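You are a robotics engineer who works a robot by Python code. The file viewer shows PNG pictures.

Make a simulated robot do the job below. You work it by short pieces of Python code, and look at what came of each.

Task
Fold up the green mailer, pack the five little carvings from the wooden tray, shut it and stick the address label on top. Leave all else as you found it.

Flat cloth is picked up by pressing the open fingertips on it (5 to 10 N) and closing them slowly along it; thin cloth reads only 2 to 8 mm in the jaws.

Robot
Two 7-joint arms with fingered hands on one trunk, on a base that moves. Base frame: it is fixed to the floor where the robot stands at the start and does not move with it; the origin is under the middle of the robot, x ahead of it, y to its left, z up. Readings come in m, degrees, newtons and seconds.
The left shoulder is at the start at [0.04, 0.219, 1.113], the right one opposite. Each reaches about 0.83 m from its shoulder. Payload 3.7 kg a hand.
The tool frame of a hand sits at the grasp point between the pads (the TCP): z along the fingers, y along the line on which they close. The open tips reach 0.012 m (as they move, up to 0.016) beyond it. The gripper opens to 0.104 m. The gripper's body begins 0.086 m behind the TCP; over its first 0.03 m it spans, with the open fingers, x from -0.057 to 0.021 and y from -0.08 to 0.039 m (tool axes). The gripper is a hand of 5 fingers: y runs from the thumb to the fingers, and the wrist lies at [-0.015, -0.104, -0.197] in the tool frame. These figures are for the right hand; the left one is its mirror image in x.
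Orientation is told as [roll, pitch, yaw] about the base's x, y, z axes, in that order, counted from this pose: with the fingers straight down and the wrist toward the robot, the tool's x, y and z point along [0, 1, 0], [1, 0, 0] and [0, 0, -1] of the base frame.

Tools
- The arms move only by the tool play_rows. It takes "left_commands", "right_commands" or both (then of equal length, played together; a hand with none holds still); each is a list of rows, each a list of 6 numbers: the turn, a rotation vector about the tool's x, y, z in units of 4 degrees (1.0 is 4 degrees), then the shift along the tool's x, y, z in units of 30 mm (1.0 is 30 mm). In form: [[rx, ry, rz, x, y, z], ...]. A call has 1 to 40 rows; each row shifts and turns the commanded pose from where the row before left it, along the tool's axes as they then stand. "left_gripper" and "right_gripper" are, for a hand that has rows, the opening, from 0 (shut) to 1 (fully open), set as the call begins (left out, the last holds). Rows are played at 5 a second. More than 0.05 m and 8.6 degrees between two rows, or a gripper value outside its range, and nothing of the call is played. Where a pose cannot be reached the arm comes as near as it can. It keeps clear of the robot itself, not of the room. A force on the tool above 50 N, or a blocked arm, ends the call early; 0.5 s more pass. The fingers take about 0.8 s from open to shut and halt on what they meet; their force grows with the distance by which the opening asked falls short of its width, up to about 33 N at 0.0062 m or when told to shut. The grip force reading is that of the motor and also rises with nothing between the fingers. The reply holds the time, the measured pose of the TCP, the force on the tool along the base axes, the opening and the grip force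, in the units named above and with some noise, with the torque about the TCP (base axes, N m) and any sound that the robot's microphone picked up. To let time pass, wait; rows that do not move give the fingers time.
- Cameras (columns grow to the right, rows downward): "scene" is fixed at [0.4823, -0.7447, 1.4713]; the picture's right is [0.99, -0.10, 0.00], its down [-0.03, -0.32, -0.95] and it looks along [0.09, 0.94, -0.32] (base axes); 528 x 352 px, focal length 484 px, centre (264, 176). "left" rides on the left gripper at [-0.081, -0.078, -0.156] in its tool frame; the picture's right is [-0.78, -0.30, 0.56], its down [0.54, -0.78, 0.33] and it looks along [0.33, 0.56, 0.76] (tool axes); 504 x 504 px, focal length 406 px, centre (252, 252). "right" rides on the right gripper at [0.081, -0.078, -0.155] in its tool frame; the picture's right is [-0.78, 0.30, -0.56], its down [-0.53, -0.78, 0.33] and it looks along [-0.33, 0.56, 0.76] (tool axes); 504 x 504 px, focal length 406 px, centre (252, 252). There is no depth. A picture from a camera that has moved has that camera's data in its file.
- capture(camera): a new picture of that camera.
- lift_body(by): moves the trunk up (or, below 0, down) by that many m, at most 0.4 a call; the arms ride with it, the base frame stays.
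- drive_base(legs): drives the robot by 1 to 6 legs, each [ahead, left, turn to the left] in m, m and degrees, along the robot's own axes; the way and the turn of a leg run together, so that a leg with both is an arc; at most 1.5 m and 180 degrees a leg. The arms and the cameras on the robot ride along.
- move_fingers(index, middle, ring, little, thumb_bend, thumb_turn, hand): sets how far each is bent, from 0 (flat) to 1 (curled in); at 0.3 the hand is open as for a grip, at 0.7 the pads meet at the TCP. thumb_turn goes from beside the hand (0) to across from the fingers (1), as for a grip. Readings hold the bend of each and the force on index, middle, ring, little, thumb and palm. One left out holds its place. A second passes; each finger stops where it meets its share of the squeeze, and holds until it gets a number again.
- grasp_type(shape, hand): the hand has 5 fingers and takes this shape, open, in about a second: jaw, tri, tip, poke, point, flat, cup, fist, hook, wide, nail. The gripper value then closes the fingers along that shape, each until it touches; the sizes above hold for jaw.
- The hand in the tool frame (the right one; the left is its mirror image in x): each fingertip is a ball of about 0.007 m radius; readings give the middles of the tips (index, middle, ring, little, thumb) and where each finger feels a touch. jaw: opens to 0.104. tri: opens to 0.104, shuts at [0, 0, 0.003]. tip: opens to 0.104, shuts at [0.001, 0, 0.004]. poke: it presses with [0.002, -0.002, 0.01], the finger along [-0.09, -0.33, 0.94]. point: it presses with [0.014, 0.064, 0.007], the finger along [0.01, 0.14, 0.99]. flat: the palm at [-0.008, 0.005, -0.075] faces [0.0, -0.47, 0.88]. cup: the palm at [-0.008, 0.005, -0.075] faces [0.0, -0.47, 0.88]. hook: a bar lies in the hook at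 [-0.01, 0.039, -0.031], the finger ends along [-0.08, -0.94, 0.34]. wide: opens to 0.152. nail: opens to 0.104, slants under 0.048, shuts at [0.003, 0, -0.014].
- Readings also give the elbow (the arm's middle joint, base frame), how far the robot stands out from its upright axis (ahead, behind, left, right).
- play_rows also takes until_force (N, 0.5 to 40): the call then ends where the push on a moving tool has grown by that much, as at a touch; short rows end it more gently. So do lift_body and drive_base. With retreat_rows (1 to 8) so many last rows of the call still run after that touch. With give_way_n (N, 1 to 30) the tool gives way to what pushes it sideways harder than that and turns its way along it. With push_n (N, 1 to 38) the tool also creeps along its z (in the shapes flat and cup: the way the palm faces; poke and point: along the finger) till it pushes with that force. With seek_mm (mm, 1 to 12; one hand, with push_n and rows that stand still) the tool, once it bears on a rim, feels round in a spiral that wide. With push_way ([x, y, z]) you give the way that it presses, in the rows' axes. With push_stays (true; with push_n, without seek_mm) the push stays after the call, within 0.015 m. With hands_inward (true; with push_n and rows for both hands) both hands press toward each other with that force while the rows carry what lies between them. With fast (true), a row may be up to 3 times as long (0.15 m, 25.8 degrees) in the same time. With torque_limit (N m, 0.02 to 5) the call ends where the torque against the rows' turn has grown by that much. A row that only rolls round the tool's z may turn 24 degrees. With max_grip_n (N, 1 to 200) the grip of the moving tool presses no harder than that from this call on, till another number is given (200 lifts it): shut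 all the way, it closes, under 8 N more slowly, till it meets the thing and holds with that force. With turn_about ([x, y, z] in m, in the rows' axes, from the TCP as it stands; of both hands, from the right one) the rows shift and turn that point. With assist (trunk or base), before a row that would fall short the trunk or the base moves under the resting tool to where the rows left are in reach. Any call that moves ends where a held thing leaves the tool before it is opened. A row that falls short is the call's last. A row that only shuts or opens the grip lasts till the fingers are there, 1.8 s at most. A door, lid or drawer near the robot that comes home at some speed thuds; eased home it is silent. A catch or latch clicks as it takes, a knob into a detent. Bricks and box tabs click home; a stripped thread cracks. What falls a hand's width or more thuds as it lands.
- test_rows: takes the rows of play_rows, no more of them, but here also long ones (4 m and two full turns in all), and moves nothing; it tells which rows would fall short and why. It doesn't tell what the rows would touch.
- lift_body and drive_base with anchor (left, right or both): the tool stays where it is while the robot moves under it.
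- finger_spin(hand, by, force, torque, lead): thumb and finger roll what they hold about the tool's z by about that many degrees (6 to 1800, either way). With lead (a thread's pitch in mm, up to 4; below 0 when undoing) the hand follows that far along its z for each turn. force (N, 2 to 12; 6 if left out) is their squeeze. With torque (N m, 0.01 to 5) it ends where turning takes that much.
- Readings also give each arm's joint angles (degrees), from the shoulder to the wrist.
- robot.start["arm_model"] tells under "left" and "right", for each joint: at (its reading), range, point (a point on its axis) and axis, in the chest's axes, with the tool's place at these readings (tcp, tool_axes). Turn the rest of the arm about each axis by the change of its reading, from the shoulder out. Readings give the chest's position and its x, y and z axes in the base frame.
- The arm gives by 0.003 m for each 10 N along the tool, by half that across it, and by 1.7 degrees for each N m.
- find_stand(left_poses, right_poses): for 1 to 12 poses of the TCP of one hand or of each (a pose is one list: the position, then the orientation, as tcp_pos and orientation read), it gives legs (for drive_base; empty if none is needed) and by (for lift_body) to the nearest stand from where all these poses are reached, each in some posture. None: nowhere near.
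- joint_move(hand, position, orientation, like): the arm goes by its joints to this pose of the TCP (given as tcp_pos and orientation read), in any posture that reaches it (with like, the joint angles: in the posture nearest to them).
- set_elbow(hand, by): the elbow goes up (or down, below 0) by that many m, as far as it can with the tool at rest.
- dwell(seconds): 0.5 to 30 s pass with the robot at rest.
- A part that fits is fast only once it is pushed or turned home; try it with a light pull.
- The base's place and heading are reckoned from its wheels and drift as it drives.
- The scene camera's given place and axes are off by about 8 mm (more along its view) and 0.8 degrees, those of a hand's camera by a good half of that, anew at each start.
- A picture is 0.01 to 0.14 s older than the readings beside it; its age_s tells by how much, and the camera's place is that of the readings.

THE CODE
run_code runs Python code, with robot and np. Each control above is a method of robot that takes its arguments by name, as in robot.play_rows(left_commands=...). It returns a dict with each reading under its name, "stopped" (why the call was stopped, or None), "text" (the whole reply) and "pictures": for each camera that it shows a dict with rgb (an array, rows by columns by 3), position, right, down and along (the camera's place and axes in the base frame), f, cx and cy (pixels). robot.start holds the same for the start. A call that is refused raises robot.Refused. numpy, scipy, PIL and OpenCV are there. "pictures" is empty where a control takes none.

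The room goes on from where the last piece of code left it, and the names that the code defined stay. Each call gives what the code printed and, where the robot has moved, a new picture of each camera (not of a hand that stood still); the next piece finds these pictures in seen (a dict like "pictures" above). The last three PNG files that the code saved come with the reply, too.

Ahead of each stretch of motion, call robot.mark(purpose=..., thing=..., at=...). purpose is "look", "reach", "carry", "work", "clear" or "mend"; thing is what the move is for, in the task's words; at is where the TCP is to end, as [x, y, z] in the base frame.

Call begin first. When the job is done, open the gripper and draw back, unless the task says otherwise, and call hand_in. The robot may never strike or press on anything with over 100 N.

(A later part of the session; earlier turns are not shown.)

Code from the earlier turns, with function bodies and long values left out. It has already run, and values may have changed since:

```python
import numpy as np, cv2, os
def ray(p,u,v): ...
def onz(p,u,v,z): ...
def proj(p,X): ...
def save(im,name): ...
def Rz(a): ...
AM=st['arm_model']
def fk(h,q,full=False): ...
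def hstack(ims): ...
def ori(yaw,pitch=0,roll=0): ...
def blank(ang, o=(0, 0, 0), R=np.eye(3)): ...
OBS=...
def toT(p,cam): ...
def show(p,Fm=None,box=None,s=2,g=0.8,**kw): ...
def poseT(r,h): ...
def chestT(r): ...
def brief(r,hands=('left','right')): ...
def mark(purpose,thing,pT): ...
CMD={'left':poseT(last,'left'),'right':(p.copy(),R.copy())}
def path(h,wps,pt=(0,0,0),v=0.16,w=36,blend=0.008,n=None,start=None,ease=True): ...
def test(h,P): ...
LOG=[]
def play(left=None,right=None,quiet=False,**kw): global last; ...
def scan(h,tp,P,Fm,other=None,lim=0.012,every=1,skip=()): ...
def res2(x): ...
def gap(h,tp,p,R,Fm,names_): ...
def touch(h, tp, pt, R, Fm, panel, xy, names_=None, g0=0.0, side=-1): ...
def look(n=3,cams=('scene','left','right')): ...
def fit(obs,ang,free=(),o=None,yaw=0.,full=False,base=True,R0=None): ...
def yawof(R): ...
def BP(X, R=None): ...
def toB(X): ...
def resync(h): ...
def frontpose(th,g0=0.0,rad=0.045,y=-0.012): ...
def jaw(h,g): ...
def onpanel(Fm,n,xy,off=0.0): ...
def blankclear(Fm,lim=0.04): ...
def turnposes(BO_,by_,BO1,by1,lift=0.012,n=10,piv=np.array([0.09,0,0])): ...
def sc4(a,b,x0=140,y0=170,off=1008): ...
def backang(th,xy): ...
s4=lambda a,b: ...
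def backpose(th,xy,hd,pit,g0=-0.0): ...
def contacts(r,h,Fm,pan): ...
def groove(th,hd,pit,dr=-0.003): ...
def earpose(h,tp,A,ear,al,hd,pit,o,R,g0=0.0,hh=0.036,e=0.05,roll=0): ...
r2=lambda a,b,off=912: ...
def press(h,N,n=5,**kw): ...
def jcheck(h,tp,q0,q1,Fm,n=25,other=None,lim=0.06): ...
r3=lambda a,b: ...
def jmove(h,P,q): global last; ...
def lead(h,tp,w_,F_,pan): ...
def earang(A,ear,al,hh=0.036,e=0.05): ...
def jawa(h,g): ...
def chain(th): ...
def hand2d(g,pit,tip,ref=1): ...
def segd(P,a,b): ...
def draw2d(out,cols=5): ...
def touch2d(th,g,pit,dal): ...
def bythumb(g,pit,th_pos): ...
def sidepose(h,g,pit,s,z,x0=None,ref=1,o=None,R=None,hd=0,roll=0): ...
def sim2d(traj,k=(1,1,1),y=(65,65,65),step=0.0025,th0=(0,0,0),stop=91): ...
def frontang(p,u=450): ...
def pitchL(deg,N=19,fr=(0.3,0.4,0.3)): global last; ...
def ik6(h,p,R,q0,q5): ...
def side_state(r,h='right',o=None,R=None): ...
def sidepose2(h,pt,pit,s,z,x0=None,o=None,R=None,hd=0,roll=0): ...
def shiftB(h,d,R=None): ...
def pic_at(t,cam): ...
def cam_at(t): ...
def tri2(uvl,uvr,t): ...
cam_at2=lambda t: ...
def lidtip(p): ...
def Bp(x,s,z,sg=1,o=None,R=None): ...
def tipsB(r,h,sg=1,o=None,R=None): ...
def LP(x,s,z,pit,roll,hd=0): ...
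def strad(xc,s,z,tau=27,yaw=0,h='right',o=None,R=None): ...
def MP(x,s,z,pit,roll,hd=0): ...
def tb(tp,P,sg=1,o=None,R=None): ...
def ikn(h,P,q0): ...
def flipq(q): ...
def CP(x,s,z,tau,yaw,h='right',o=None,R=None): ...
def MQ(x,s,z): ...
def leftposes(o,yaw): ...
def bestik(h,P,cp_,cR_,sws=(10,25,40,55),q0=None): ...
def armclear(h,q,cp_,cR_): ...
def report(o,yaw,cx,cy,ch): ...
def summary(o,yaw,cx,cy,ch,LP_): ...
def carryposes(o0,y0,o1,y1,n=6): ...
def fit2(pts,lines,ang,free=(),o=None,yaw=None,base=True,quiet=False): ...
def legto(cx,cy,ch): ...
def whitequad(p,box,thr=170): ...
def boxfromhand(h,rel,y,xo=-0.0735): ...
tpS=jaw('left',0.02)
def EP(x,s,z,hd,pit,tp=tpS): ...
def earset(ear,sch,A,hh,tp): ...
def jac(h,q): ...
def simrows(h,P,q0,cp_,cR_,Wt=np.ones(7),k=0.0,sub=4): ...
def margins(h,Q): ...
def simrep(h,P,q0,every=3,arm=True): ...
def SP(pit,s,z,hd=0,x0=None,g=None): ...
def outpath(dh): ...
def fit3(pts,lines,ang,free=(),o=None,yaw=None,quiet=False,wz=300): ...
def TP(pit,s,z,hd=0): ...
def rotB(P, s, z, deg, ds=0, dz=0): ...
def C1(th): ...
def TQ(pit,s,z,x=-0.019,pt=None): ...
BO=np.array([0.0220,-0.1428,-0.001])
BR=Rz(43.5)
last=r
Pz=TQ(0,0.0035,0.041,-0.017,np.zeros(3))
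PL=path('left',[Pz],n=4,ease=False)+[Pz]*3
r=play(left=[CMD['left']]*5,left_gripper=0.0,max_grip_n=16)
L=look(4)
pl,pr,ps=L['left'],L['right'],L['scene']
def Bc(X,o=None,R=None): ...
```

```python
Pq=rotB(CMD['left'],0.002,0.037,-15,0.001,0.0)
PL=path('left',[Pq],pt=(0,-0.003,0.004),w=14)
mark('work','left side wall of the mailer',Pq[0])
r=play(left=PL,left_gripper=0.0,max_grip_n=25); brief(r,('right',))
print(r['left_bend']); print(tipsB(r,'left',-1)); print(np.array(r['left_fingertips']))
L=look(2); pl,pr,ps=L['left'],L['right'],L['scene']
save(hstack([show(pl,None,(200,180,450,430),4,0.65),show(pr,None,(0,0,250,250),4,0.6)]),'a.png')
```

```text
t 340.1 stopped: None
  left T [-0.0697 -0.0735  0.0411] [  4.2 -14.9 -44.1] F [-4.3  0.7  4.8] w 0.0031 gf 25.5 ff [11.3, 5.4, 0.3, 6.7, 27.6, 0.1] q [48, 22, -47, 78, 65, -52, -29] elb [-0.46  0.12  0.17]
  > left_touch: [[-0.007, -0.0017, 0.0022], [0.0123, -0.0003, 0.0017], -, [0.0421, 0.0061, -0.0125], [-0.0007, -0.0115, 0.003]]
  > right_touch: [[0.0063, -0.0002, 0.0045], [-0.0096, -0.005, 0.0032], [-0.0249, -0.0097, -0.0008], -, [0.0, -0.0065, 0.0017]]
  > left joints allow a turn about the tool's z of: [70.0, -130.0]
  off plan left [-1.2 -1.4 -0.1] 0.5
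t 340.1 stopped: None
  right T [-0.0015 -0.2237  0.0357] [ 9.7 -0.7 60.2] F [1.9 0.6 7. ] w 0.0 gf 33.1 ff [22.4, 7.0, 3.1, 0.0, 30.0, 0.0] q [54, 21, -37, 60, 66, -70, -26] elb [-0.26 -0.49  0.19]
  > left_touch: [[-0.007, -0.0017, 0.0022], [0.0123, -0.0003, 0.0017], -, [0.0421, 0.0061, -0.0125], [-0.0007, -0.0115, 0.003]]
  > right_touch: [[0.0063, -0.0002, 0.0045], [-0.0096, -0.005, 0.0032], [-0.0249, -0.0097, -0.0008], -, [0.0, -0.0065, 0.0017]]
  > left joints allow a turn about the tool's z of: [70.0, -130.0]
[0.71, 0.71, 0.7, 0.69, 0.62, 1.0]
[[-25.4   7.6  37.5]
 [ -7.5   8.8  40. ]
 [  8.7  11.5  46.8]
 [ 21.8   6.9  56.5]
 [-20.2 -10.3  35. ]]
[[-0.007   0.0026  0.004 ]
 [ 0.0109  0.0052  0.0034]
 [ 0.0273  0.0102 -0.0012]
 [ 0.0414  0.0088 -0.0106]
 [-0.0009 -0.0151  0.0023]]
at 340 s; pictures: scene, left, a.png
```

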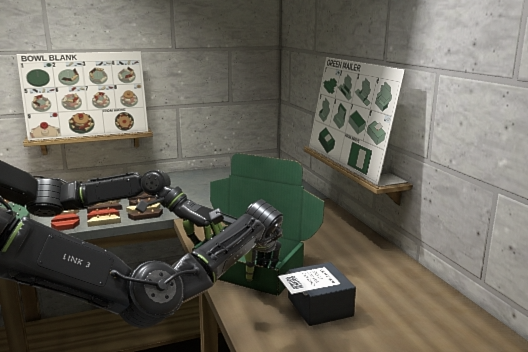

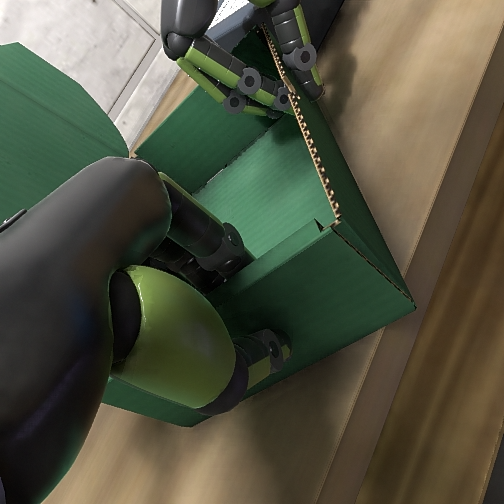

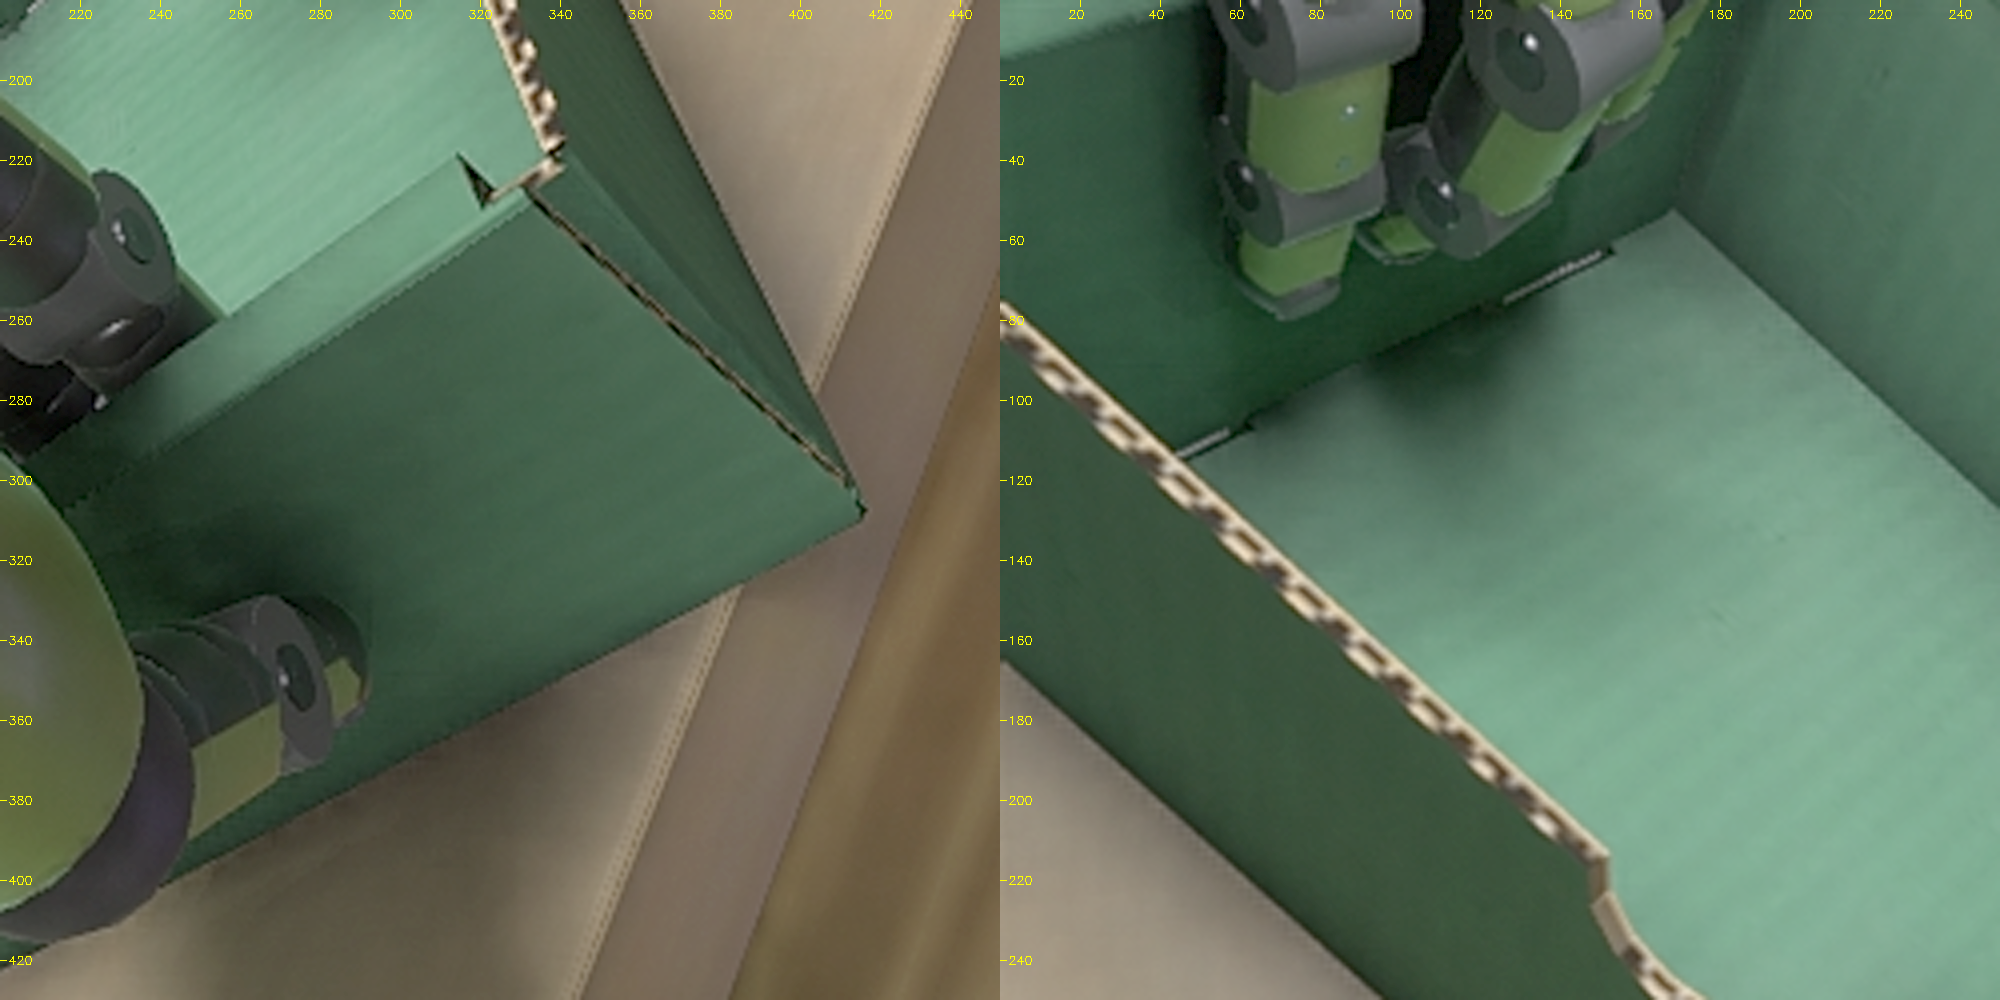

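```python
Pq=rotB(CMD['left'],-0.001,0.037,20,-0.001,-0.002)
PL=path('left',[Pq],pt=(0,-0.005,0.004),w=16)
cp,cR=chestT(last); Q=simrep('left',PL,last['left_joint angles'],every=10)
mark('work','left side wall of the mailer',Pq[0])
r=play(left=PL); brief(r,('right',))
print(r['left_bend']); print(tipsB(r,'left',-1)); print(np.array(r['left_fingertips']))
L=look(2); pl,pr,ps=L['left'],L['right'],L['scene']
save(hstack([show(pl,None,(200,180,450,430),4,0.65),show(pr,None,(0,0,250,250),4,0.6)]),'a.png')
```

```text
0 [48, 22, -47, 78, 65, -52, -29] m 45 err 3 ('parts', 146, array([-0.45,  0.12,  0.17]))
   9 [59, 15, -55, 68, 59, -68, -21] m 38 err 0 ('table', 189, array([-0.4 ,  0.09,  0.21]))
t 342.3 stopped: None
  left T [-0.0678 -0.0761  0.0389] [  5.1   4.2 -43.9] F [-5.8 -0.7  6.6] w 0.0017 gf 25.0 ff [14.5, 6.1, 0.0, 1.0, 24.6, 0.0] q [59, 15, -55, 68, 58, -68, -21] elb [-0.4   0.09  0.21]
  > left_touch: [[-0.0047, -0.0022, 0.0051], [0.0114, -0.0014, 0.0027], -, [0.0425, -0.0007, -0.0119], [-0.0011, -0.0114, 0.0018]]
  > right_touch: [[0.0062, -0.0003, 0.0049], [-0.0069, -0.0043, 0.005], -, -, [0.0007, -0.0046, 0.0019]]
  > left joints allow a turn about the tool's z of: [40.0, -130.0]
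  > heard: click, click
  off plan left [ 0.6 -3.8  1.5] 0.8
t 342.3 stopped: None
  right T [-0.0007 -0.2243  0.0364] [ 9.8 -0.7 60. ] F [ 2.4 -0.1  7.1] w 0.0 gf 33.5 ff [21.7, 10.0, 0.3, 0.1, 29.4, 0.0] q [54, 21, -37, 60, 66, -70, -26] elb [-0.26 -0.49  0.19]
  > left_touch: [[-0.0047, -0.0022, 0.0051], [0.0114, -0.0014, 0.0027], -, [0.0425, -0.0007, -0.0119], [-0.0011, -0.0114, 0.0018]]
  > right_touch: [[0.0062, -0.0003, 0.0049], [-0.0069, -0.0043, 0.005], -, -, [0.0007, -0.0046, 0.0019]]
  > left joints allow a turn about the tool's z of: [40.0, -130.0]
  > heard: click, click
[0.71, 0.71, 0.7, 0.71, 0.63, 1.0]
[[-24.2   8.9  34.4]
 [ -7.9  10.5  36.4]
 [  8.   12.3  42.3]
 [ 22.2  10.7  54.8]
 [-19.2  -9.   36.7]]
[[-0.0055  0.0022  0.0039]
 [ 0.0109  0.0044  0.0032]
 [ 0.0271  0.0065 -0.0014]
 [ 0.0425  0.0046 -0.0125]
 [ 0.0004 -0.0156  0.0034]]
at 342 s; pictures: scene, left, a.png
```

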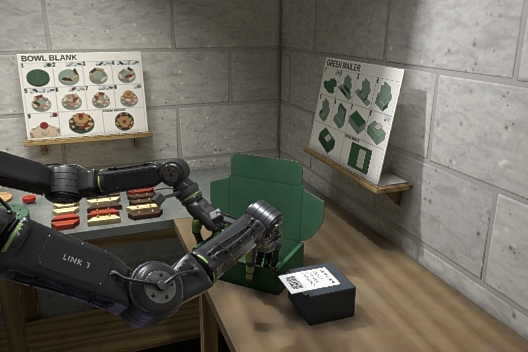

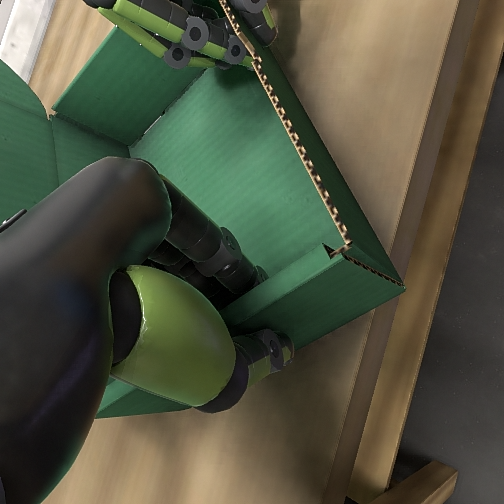

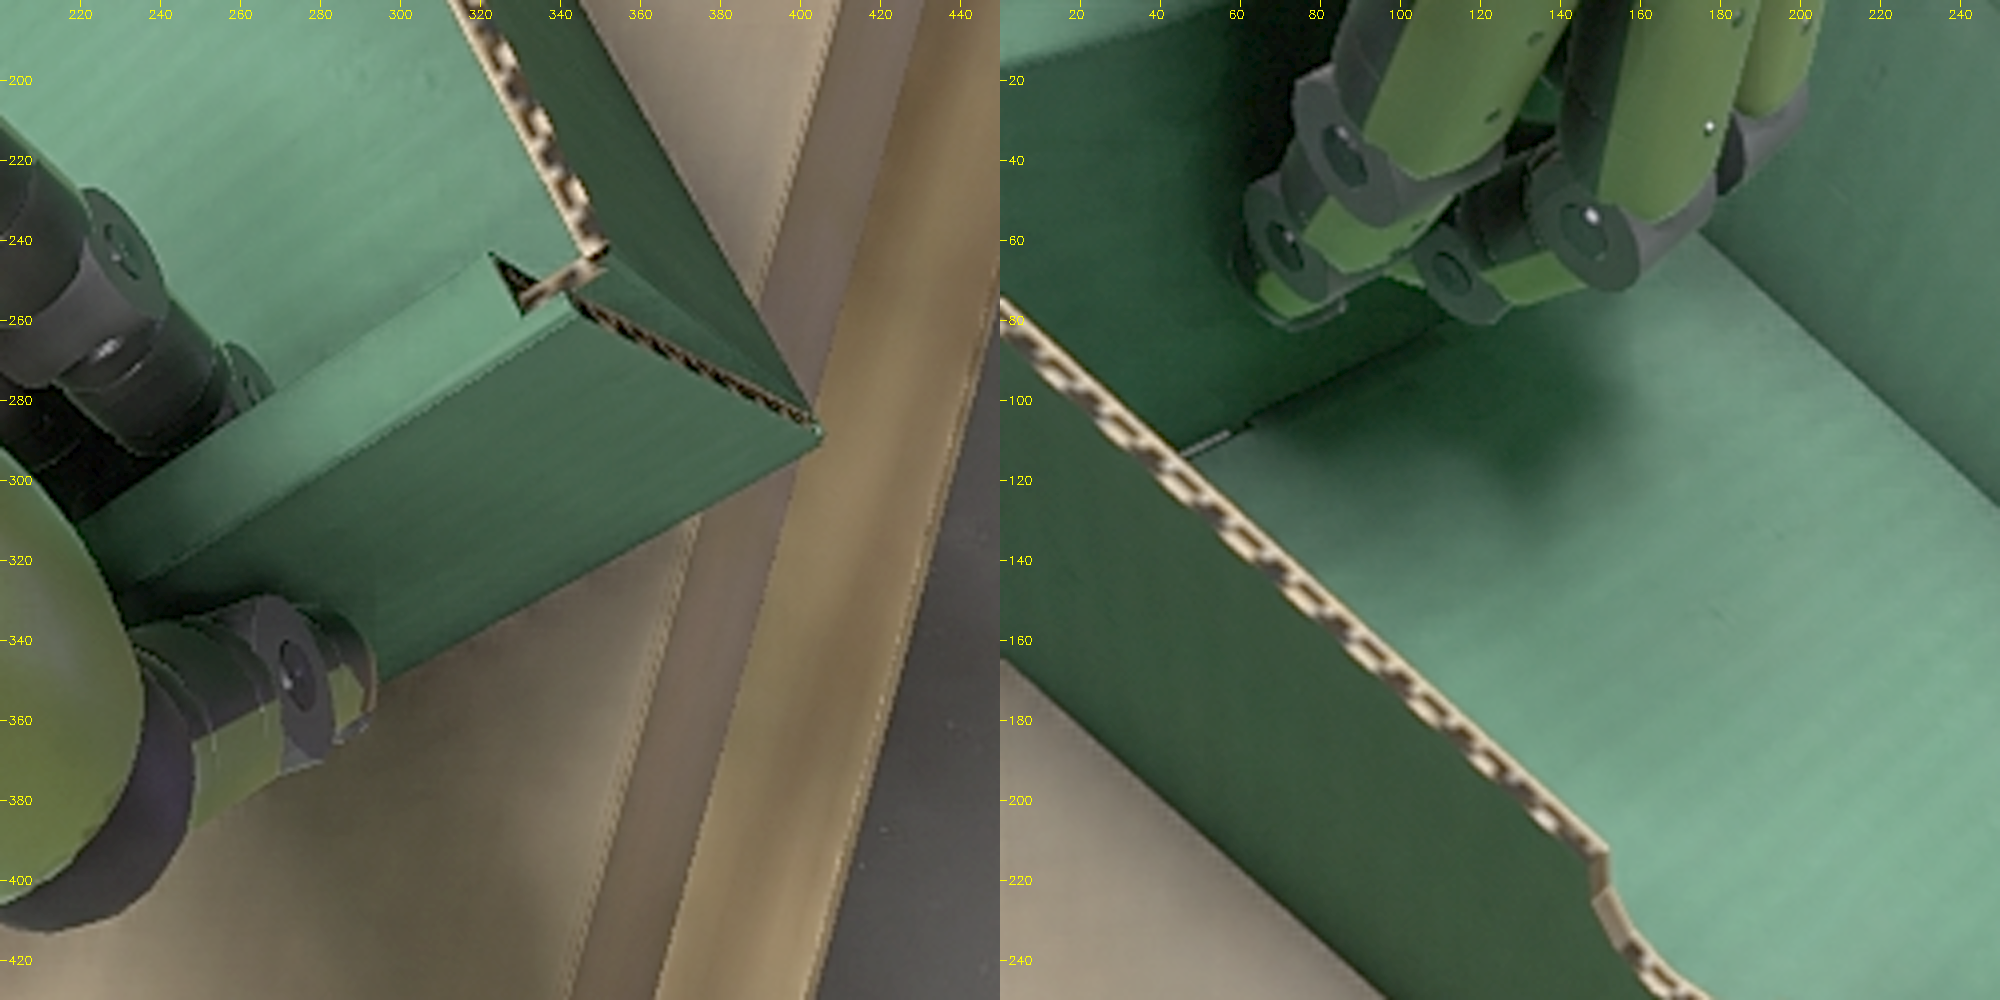

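```python
cands=[]
allr=[('start',robot.start)]+list(enumerate(LOG))
for i,r_ in allr:
    for c,p in r_.get('pictures',{}).items():
        if c=='scene' and i!='start': continue
        q=toT(p,c); X=np.array([0.14,-0.76,0.02]); z=(X-q['position'])@q['along']
        if z>0:
            uv=proj(q,X)
            if -30<uv[0]<534 and -30<uv[1]<534: cands.append((i,c,np.round(uv),round(z,2),np.round(q['position'],2)))
for c in cands: print(c)
print(OBS)
```

```text
('start', 'scene', array([455., 438.]), np.float64(0.72), array([-0.32, -1.19,  0.61]))
('start', 'right', array([368., 193.]), np.float64(0.64), array([-0.25, -0.35,  0.37]))
{'table': ((-0.105, -0.93, -0.035), (0.44, 0.258, -0.002)), 'bench': ((-1.5, 0.26, -0.045), (0.44, 0.9, -0.001)), 'disp': ((0.063, -0.412, 0), (0.175, -0.29, 0.074)), 'label': ((0.029, -0.392, 0.07), (0.148, -0.31, 0.076)), 'shelf': ((0.33, -0.22, 0.16), (0.45, 0.27, 0.56)), 'wall': ((0.44, -1, -1), (0.6, 1, 1)), 'parts': ((-0.6, 0.28, 0), (-0.125, 0.7, 0.035))}
at 342 s; pictures: none, as the robot has not moved
```

```python
p0=toT(robot.start['pictures']['right'],'right')
save(show(p0,None,(0,0,504,504),2,0.7),'a.png'); save(show(p0,None,(270,90,504,300),5,0.7),'b.png')
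save(show(look(2,('scene',))['scene'],None,None,2,0.8),'c.png')
print(p0['position'],p0['along'])
```

```text
[-0.2512 -0.3475  0.3716] [ 0.4574 -0.4619 -0.7599]
at 342 s; pictures: a.png, b.png, c.png
```

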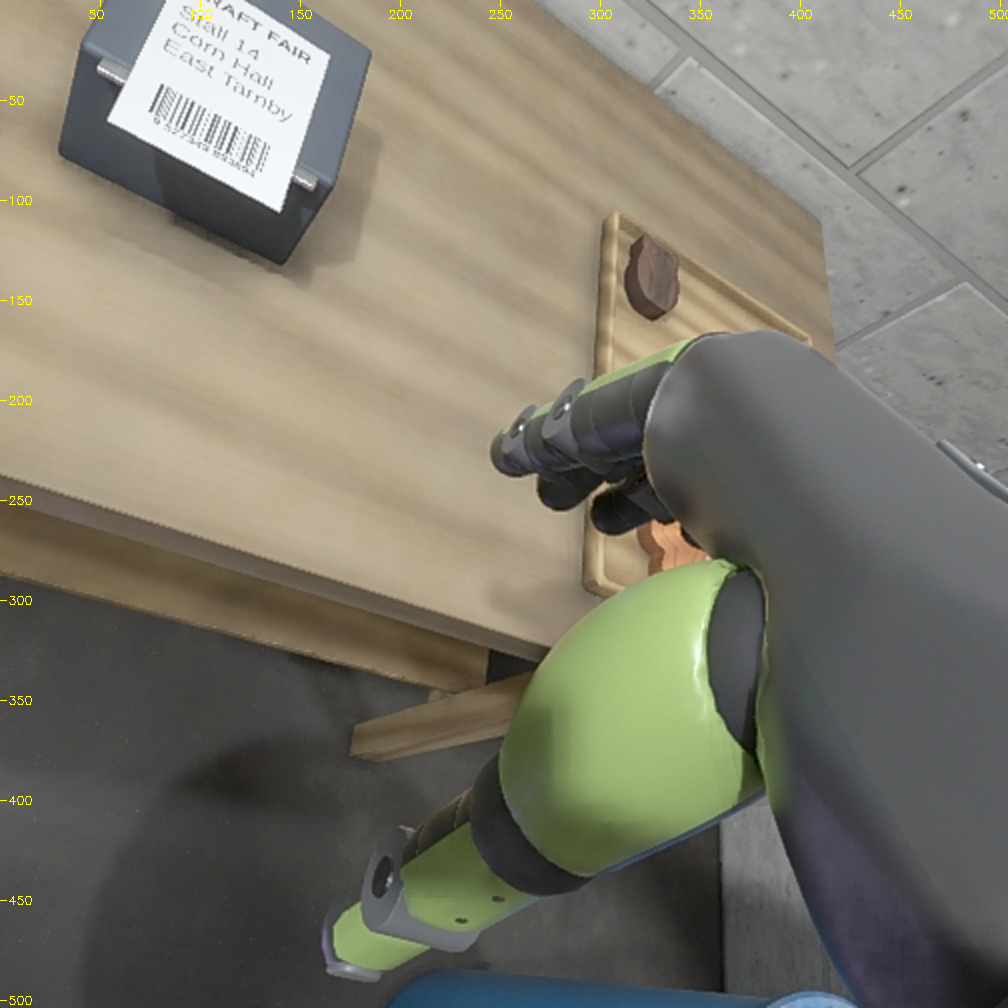

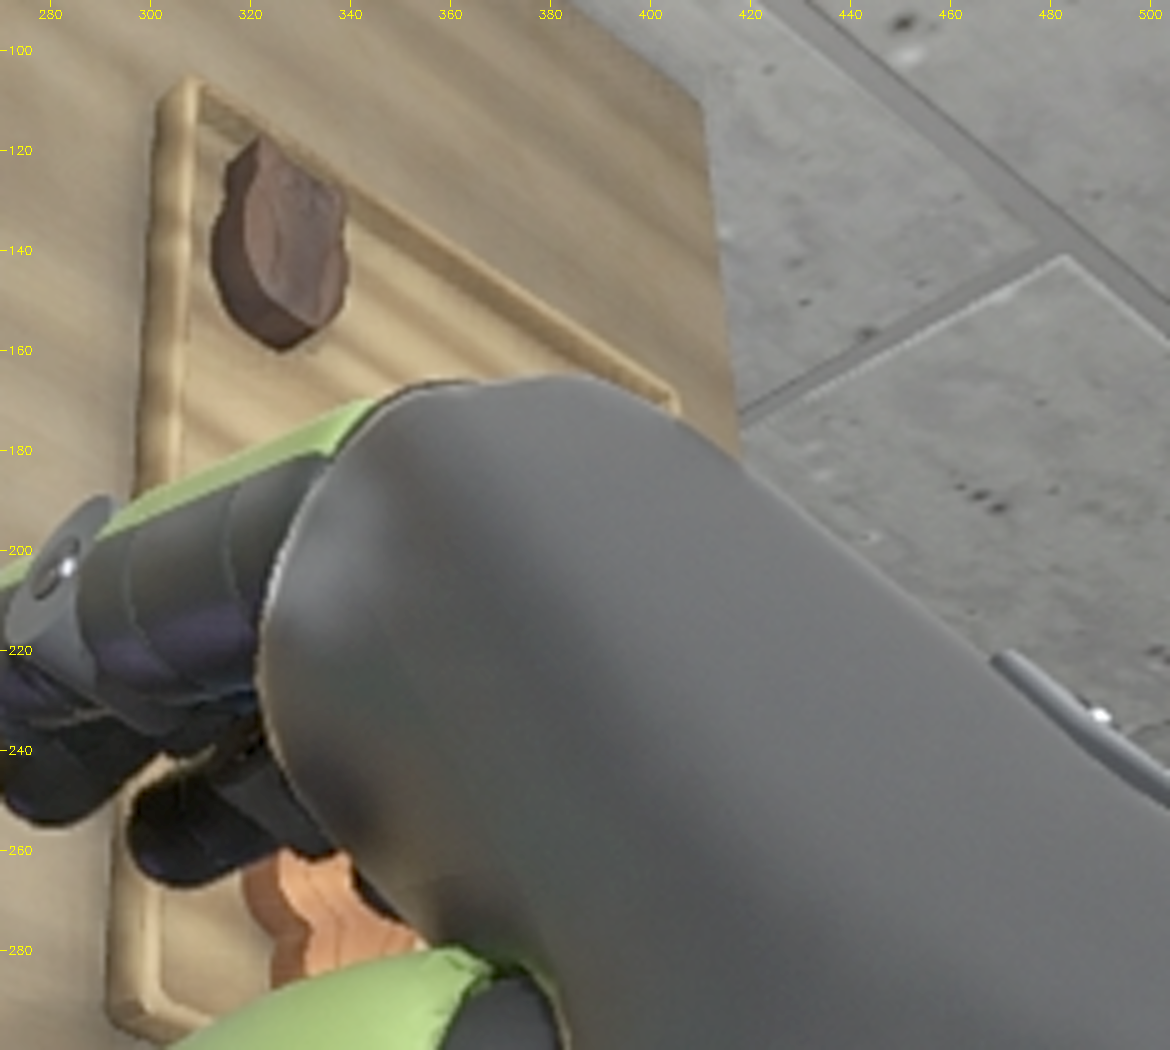

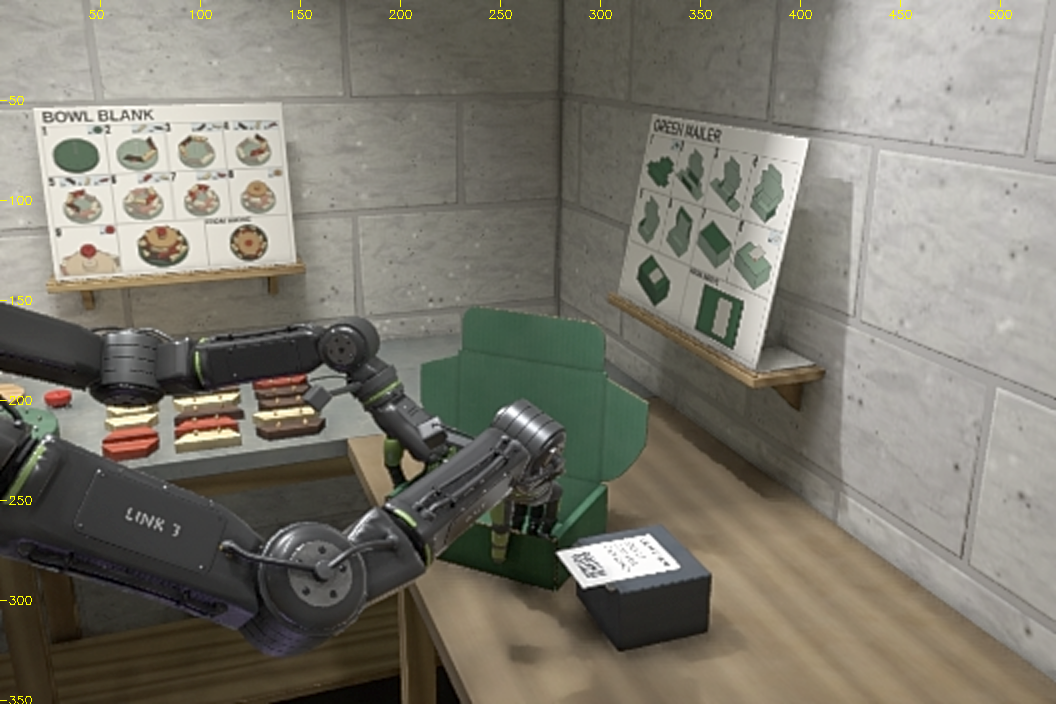

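```python
for nm,uv,z in (('tray far-left',(308,106),0.018),('tray far-right',(405,168),0.018),('tray near-left',(298,293),0.018),('table far right',(410,110),-0.002),('table right',(418,180),-0.002),('carv1',(329,137),0.025),('carv2',(340,275),0.025),('edge',(0,238),-0.002),('edge',(270,322),-0.002),('foot',(180,370),-0.852)):
    print(nm,np.round(onz(p0,*uv,z),3))
for z in (-0.85,-0.6,-0.4,-0.2):
    print(z,[np.round(onz(p0,*uv,z),2)[:2].tolist() for uv in ((195,503),(215,486),(300,492),(380,499),(410,497),(425,503))])
print('chest',chestT(last)[0], robot.start['stands out'], last['stands out'])
print(AM['right']['range'], AM['left']['range'])
```

```text
tray far-left [ 0.243 -0.633  0.018]
tray far-right [ 0.247 -0.865  0.018]
tray near-left [-0.067 -0.633  0.018]
table far right [ 0.454 -0.93  -0.002]
table right [ 0.266 -0.932 -0.002]
carv1 [ 0.198 -0.672  0.025]
carv2 [-0.025 -0.695  0.025]
edge [-0.106 -0.327 -0.002]
edge [-0.105 -0.61  -0.002]
foot [-0.017 -0.876 -0.852]
-0.85 [[-0.37, -0.99], [-0.33, -1.05], [-0.32, -1.39], [-0.33, -1.78], [-0.31, -1.97], [-0.33, -2.06]]
-0.6 [[-0.35, -0.86], [-0.31, -0.91], [-0.31, -1.17], [-0.31, -1.49], [-0.3, -1.63], [-0.31, -1.71]]
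-0.4 [[-0.33, -0.76], [-0.3, -0.79], [-0.3, -1.0], [-0.3, -1.26], [-0.29, -1.37], [-0.3, -1.43]]
-0.2 [[-0.31, -0.65], [-0.29, -0.68], [-0.29, -0.83], [-0.29, -1.02], [-0.28, -1.1], [-0.29, -1.15]]
chest [-0.6299 -0.2603  0.3567] [0.501, 0.374, 0.603, 0.32] [0.685, 0.31, 0.363, 0.395]
[[-66.0, 170.0], [-23.0, 147.0], [-147.0, 147.0], [2.0, 144.0], [-164.0, 164.0], [-115.0, 115.0], [-172.0, 172.0]] [[-66.0, 170.0], [-23.0, 147.0], [-147.0, 147.0], [2.0, 144.0], [-164.0, 164.0], [-115.0, 115.0], [-172.0, 172.0]]
at 342 s; pictures: none, as the robot has not moved
```

```python
X,T_,pts,axs=fk('right',np.array([0,0,0,2,0,0,0.]),True); print(np.linalg.norm(pts[5]-pts[1]),np.linalg.norm(pts[3]-pts[1]),pts[1])
X,T_,pts,axs=fk('right',np.array([0,0,0,144,0,0,0.]),True); print(np.linalg.norm(pts[5]-pts[1]))
for r_ in [robot.start]+LOG[::6]: print(np.round(chestT(r_)[0],2),round(yawof(chestT(r_)[1])),r_['stands out'])
```

```text
0.6106730023490688 0.31783714991407996 [ 0.039  -0.2214  0.0001]
0.22765859172595082
[-0.62 -0.37  0.26] -14 [0.501, 0.374, 0.603, 0.32]
[-0.5  -0.12  0.36] 0 [0.591, 0.307, 0.453, 0.452]
[-0.5  -0.12  0.36] 0 [0.592, 0.309, 0.448, 0.447]
[-0.5  -0.12  0.36] 0 [0.534, 0.308, 0.365, 0.596]
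[-0.5  -0.12  0.36] 0 [0.521, 0.31, 0.556, 0.456]
[-0.5  -0.12  0.36] 0 [0.531, 0.306, 0.56, 0.543]
[-0.59 -0.14  0.36] 0 [0.637, 0.308, 0.534, 0.439]
[-0.59 -0.14  0.36] 0 [0.618, 0.311, 0.496, 0.353]
[-0.59 -0.14  0.36] 0 [0.619, 0.31, 0.497, 0.358]
[-0.59 -0.14  0.36] 0 [0.618, 0.308, 0.497, 0.395]
[-0.59 -0.14  0.36] 0 [0.556, 0.307, 0.536, 0.384]
[-0.58 -0.14  0.36] 0 [0.642, 0.308, 0.505, 0.396]
[-0.59 -0.14  0.36] 0 [0.601, 0.309, 0.531, 0.566]
[-0.63 -0.26  0.36] 15 [0.682, 0.307, 0.43, 0.398]
[-0.63 -0.26  0.36] 15 [0.683, 0.309, 0.435, 0.397]
[-0.63 -0.26  0.36] 15 [0.686, 0.31, 0.409, 0.395]
[-0.63 -0.26  0.36] 15 [0.686, 0.309, 0.376, 0.395]
at 342 s; pictures: none, as the robot has not moved
```

```python
cpN=np.array([-0.48,-0.34,0.357]); cRN=Rz(17)
for nm,X in (('near-left',(-0.025,-0.695,0.015)),('far-left',(0.198,-0.672,0.015)),('far-right',(0.2,-0.82,0.015)),('near-right',(-0.02,-0.82,0.015)),('box l',(0.02,-0.06,0.02)),('box r',(0.05,-0.2,0.02))):
    out=[]
    for hd in (-60,-30,0,30,60,90):
        b=bestik('right',(np.array(X),ori(hd)),cpN,cRN)
        out.append('%d:%s'%(hd,'-' if b is None else '%d(q4 %d)'%(b[0],b[2][3])))
    print(nm,out)
```

```text
near-left ['-60:11(q4 122)', '-30:18(q4 125)', '0:22(q4 121)', '30:32(q4 111)', '60:33(q4 98)', '90:17(q4 86)']
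far-left ['-60:26(q4 66)', '-30:41(q4 75)', '0:54(q4 72)', '30:54(q4 59)', '60:26(q4 28)', '90:-']
far-right ['-60:41(q4 50)', '-30:54(q4 56)', '0:44(q4 46)', '30:-', '60:-', '90:-']
near-right ['-60:23(q4 110)', '-30:33(q4 110)', '0:38(q4 102)', '30:39(q4 88)', '60:6(q4 72)', '90:9(q4 57)']
box l ['-60:-', '-30:-', '0:6(q4 51)', '30:16(q4 63)', '60:21(q4 62)', '90:18(q4 46)']
box r ['-60:1(q4 47)', '-30:8(q4 70)', '0:22(q4 84)', '30:39(q4 89)', '60:43(q4 84)', '90:41(q4 70)']
at 342 s; pictures: none, as the robot has not moved
```

```python
resync('left'); resync('right')
BO=np.array([0.0212,-0.1415,-0.001]); BR=Rz(43.6)
AB=dict(F=86,B=87,eFL=90,eBL=90,eFR=90,eBR=90,SL=90,SR=90,rimL=90,rimR=90,IL=90,IR=90)
o1=np.array([0.016,-0.138,-0.001]); y1=17.0
cps=carryposes(BO,43.6,o1,y1,5)
relp=BR.T@(CMD['left'][0]-BO)+np.array([0,0,0.0008]); relR=BR.T@CMD['left'][1]
wl=[(o_+R_@relp,R_@relR) for o_,R_ in cps]
wl[-1]=(wl[-1][0]-[0,0,0.001],wl[-1][1])
PLm=path('left',wl,v=0.07,w=20)
pR0,RR0=CMD['right']
wr=[(pR0+[0,0,0.062],RR0),(np.array([-0.075,-0.36,0.15]),ori(35,-5,4)),(np.array([-0.13,-0.63,0.16]),ori(-8,-12))]
PRm=path('right',wr,v=0.2,w=36,blend=0.02)
PRm=[PRm[0]]+PRm
PLm=[PLm[0]]*5+PLm
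print(len(PLm),len(PRm))
cp,cR=chestT(last)
simrep('left',PLm,last['left_joint angles'],every=4); simrep('right',PRm,last['right_joint angles'],every=3)
def FmL(i):
    p,R=PLm[min(i,len(PLm)-1)]; R_=R@relR.T; o_=p-R_@relp; return blank(AB,o_,R_)
scan('right',jawa('right',0.3),PRm,FmL,lim=0.012)
for i in range(0,len(PLm),3): print(i,blankclear(FmL(i)))
print(test('left',PLm),test('right',PRm))
```

```text
15 17
   0 [59, 15, -55, 68, 58, -68, -21] m 38 err 1 ('table', 191, array([-0.4 ,  0.09,  0.21]))
   4 [59, 15, -55, 68, 58, -67, -21] m 38 err 0 ('table', 190, array([-0.4 ,  0.09,  0.21]))
   8 [61, 14, -54, 61, 65, -68, -35] m 37 err 0 ('table', 189, array([-0.4 ,  0.09,  0.22]))
   12 [67, 7, -51, 39, 75, -72, -65] m 30 err 0 ('table', 188, array([-0.37,  0.06,  0.25]))
   14 [70, 4, -50, 30, 77, -73, -74] m 27 err 0 ('table', 188, array([-0.36,  0.05,  0.26]))
   0 [54, 21, -37, 60, 66, -70, -26] m 44 err 2 ('label', 98, array([-0.26, -0.49,  0.19]))
   3 [57, 21, -37, 62, 67, -73, -22] m 42 err 0 ('label', 135, array([-0.26, -0.5 ,  0.21]))
   6 [47, 39, -31, 96, 60, -77, 4] m 38 err 0 ('table', 210, array([-0.29, -0.59,  0.19]))
   9 [31, 57, -19, 117, 55, -76, 24] m 27 err 0 ('table', 264, array([-0.36, -0.69,  0.21]))
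   12 [-6, 72, 12, 126, 52, -68, 39] m 18 err 0 ('table', 303, array([-0.44, -0.75,  0.26]))
   15 [-23, 58, 39, 128, 44, -77, 34] m 16 err 0 ('table', 314, array([-0.5 , -0.74,  0.21]))
   16 [-23, 57, 41, 127, 43, -77, 34] m 17 err 0 ('table', 316, array([-0.51, -0.74,  0.2 ]))
   row 0 F:thumb 5 
   row 1 F:thumb 5 
   row 2 F:thumb 5 
   row 3 F:thumb 8 
0 {'disp': ('base', 19), 'label': ('F', 29)}
3 {'disp': ('base', 19), 'label': ('F', 29)}
6 {'disp': ('rimR', 21), 'label': ('F', 29)}
9 {'disp': ('base', 34), 'label': ('SR', 33)}
12 {}
every row is in reach every row is in reach
at 342 s; pictures: scene
```

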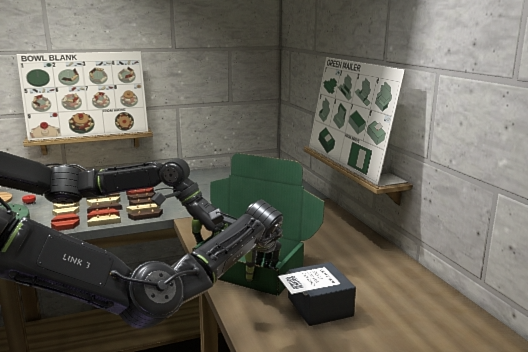

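```python
pR,RRh=poseT(last,'right'); prc=look(1,('right',))['right']
camrel={k:(RRh.T@(prc[k]-pR) if k=='position' else RRh.T@prc[k]) for k in ('position','right','down','along')}
def camat(P,rel=camrel):
    return dict(position=P[0]+P[1]@rel['position'],right=P[1]@rel['right'],down=P[1]@rel['down'],along=P[1]@rel['along'],f=406,cx=252,cy=252)
mask=np.array([(504,250),(440,205),(390,166),(340,174),(290,195),(245,235),(235,285),(195,335),(195,375),(260,420),(300,420),(380,390),(400,450),(430,504),(504,504)],np.float32)
G=np.array([(x,y,0.02) for x in np.linspace(-0.05,0.23,8) for y in np.linspace(-0.85,-0.65,6)])
def vis(P):
    uv=proj(camat(P),G); ok=(uv.min(1)>3)&(uv.max(1)<501); ok&=np.array([cv2.pointPolygonTest(mask,tuple(map(float,u)),False)<0 for u in uv]); return ok
res=[]
for x in (-0.14,-0.1,-0.06,-0.02):
  for y in (-0.62,-0.68,-0.74,-0.8):
    for hd in (-45,-30,-15,0):
      for pit in (-10,0,10):
        for z in (0.14,0.2):
            P=(np.array([x,y,z]),ori(hd,pit)); res.append((vis(P).mean(),x,y,z,hd,pit))
res.sort(reverse=True)
for t in res[:25]: print(np.round(t,2))
```

```text
[ 1.   -0.14 -0.8   0.2   0.    0.  ]
[ 0.98 -0.1  -0.8   0.2   0.    0.  ]
[  0.98  -0.14  -0.62   0.2  -45.   -10.  ]
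[  0.98  -0.14  -0.74   0.2  -15.   -10.  ]
[  0.98  -0.14  -0.8    0.2    0.   -10.  ]
[  0.96  -0.14  -0.68   0.2  -30.   -10.  ]
[ 0.94 -0.06 -0.8   0.2   0.    0.  ]
[  0.94  -0.1   -0.74   0.2  -15.   -10.  ]
[  0.94  -0.1   -0.8    0.2    0.   -10.  ]
[  0.94  -0.14  -0.62   0.14 -45.   -10.  ]
[  0.94  -0.14  -0.68   0.2  -30.     0.  ]
[  0.94  -0.14  -0.74   0.2  -15.     0.  ]
[  0.94  -0.14  -0.74   0.14 -15.   -10.  ]
[  0.92  -0.06  -0.68   0.2  -45.    10.  ]
[  0.92  -0.06  -0.74   0.2  -15.   -10.  ]
[ 0.92 -0.06 -0.8   0.2   0.   10.  ]
[  0.92  -0.1   -0.62   0.2  -45.   -10.  ]
[  0.92  -0.1   -0.68   0.2  -30.   -10.  ]
[  0.92  -0.1   -0.68   0.2  -45.     0.  ]
[  0.92  -0.1   -0.74   0.2  -15.    10.  ]
[ 0.92 -0.1  -0.8   0.2   0.   10.  ]
[  0.92  -0.14  -0.62   0.2  -45.     0.  ]
[  0.92  -0.14  -0.68   0.14 -30.   -10.  ]
[  0.92  -0.14  -0.8    0.14   0.   -10.  ]
[  0.9   -0.02  -0.74   0.2  -15.   -10.  ]
at 342 s; pictures: none, as the robot has not moved
```

```python
wr=[(pR0+[0,0,0.062],RR0),(np.array([-0.055,-0.38,0.15]),ori(35,-5,4)),(np.array([-0.085,-0.74,0.19]),ori(-14,-10))]
PRm=path('right',wr,v=0.22,w=36,blend=0.02); PRm=[PRm[0]]+PRm
Q=simrep('right',PRm,last['right_joint angles'],every=4)
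scan('right',jawa('right',0.3),PRm,FmL,lim=0.012)
print(test('right',PRm))
mark('carry','green mailer',PLm[-1][0])
r=play(left=PLm,right=PRm,right_gripper=0.3)
L=look(4); pl,pr,ps=L['left'],L['right'],L['scene']
save(show(pr,None,None,2,0.75),'a.png')
```

```text
0 [54, 21, -37, 60, 66, -70, -26] m 44 err 2 ('label', 98, array([-0.26, -0.49,  0.19]))
   4 [55, 27, -35, 74, 65, -76, -13] m 39 err 0 ('label', 172, array([-0.26, -0.53,  0.21]))
   8 [36, 54, -21, 109, 59, -75, 15] m 35 err 0 ('table', 251, array([-0.34, -0.67,  0.21]))
   12 [-3, 74, 15, 113, 61, -66, 27] m 31 err 0 ('table', 308, array([-0.44, -0.75,  0.27]))
   16 [-15, 63, 43, 106, 51, -76, 22] m 38 err 0 ('table', 320, array([-0.48, -0.75,  0.23]))
   17 [-16, 63, 44, 105, 50, -76, 21] m 39 err 0 ('table', 321, array([-0.48, -0.75,  0.23]))
   row 0 F:thumb 5 
   row 1 F:thumb 5 
   row 2 F:thumb 6 
   row 3 F:thumb 9 
every row is in reach
t 347.4 stopped: None
  left T [-0.0353 -0.0386  0.0374] [  4.7   4.1 -70.2] F [-2.9  0.   7.6] w 0.0 gf 25.4 ff [19.8, 3.7, 0.0, 0.0, 24.7, 0.0] q [70, 5, -50, 31, 77, -74, -73] elb [-0.36  0.05  0.26]
  right T [-0.0823 -0.7428  0.1882] [ -0.4  -9.6 -13.5] F [-0.2  0.4  0.7] w 0.0329 gf 0.0 ff [0.0, 0.0, 0.0, 0.0, 0.1, 0.1] q [-15, 63, 44, 104, 51, -76, 20] elb [-0.48 -0.75  0.23]
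  > left_touch: [[-0.0071, 0.0017, 0.0055], [0.0112, -0.0016, 0.0027], -, -, [-0.0023, -0.0096, 0.0023]]
  > left joints allow a turn about the tool's z of: [0.0, -150.0]
  > right joints allow a turn about the tool's z of: [80.0, -70.0]
  off plan left [-1.   1.1 -1.3] 0.5
  off plan right [ 2.7 -2.8 -1.8] 0.7
at 347 s; pictures: scene, right, left, a.png
```

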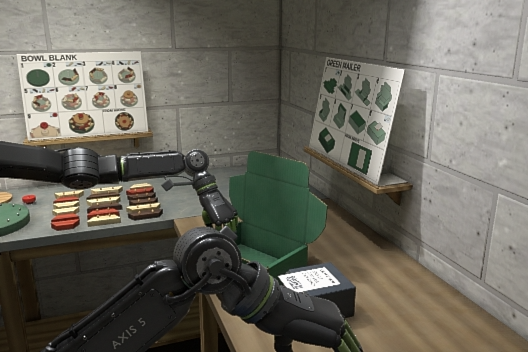

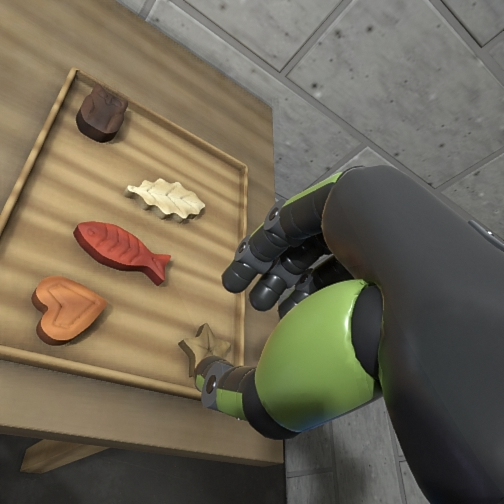

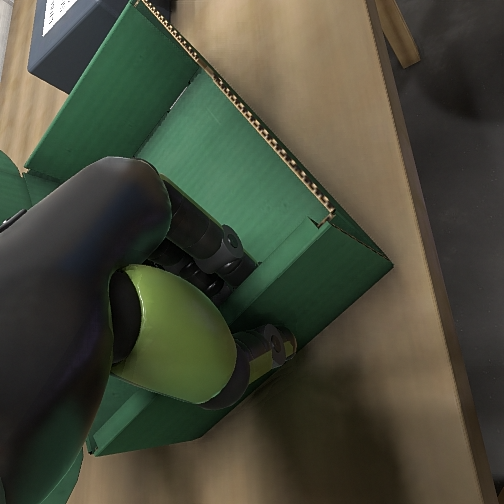

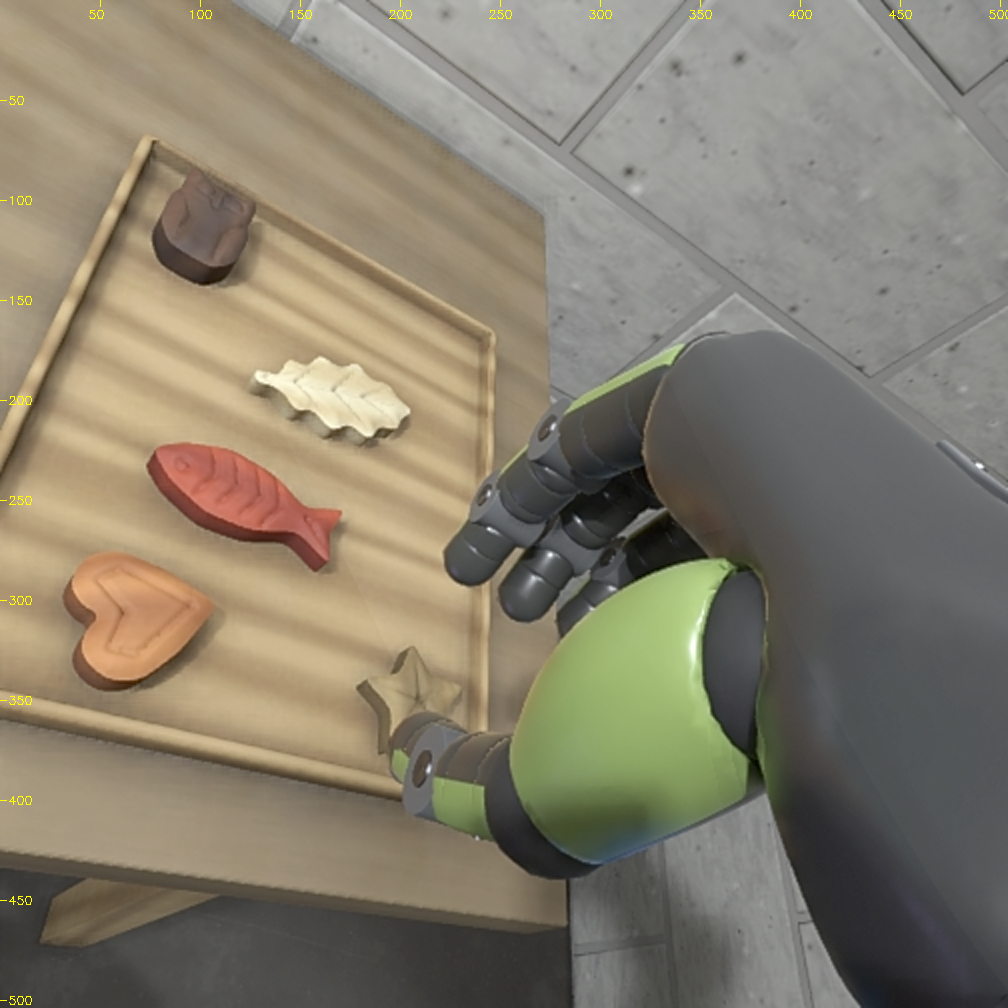

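```python
V1=pr
pLs=CMD['left']
wl=[(pLs[0]+[0,0,0.062],pLs[1]),(np.array([-0.17,0.17,0.2]),ori(-25,-5))]
PLm=path('left',wl,v=0.2,w=36,blend=0.025)
cp,cR=chestT(last); Q=simrep('left',PLm,last['left_joint angles'],every=4)
FB=blank(AB,o1,Rz(17))
scan('left',jawa('left',1.0),PLm,FB,lim=0.015)
leg=legto(-0.48,-0.34,17); print(leg)
mark('clear','green mailer',PLm[-1][0])
r=robot.grasp_type(shape='jaw',hand='left'); last=r; LOG.append(r); brief(r,('left',))
La=look(3,('left',))['left']
r=play(left=PLm)
L=look(3); Lb=L['left']
save(hstack([show(La,None,None,2,0.7),show(Lb,None,None,2,0.7)]),'a.png')
```

```text
0 [70, 5, -50, 31, 77, -74, -73] m 28 err 2 ('table', 189, array([-0.36,  0.05,  0.26]))
   4 [68, 19, -47, 57, 77, -80, -53] m 35 err 0 ('parts', 218, array([-0.39,  0.12,  0.26]))
   8 [60, 42, -37, 82, 78, -79, -28] m 36 err 0 ('parts', 168, array([-0.49,  0.21,  0.25]))
   11 [56, 51, -32, 88, 80, -78, -19] m 37 err 0 ('parts', 170, array([-0.54,  0.24,  0.26]))
[0.12193338722319717, -0.1154499244066348, 1.6755083035757323]
t 348.3 stopped: None
  left T [-0.0346 -0.039   0.0349] [  4.9   4.3 -70.4] F [0.6 0.  0.6] w 0.039 gf 0.2 ff [0.1, 0.0, 0.1, 0.1, 0.0, 0.0] q [69, 4, -50, 31, 77, -74, -73] elb [-0.36  0.05  0.26]
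t 351.8 stopped: None
  left T [-0.1692  0.1712  0.1974] [  0.   -4.7 -25.2] F [-0.  -0.8  0.3] w 0.0954 gf 0.0 ff [0.0, 0.0, 0.1, 0.0, 0.0, 0.0] q [57, 51, -32, 88, 80, -78, -18] elb [-0.54  0.24  0.26]
  > left joints allow a turn about the tool's z of: [80.0, -200.0]
  off plan left [ 0.8  1.2 -2.6] 0.3
at 353 s; pictures: scene, left
```

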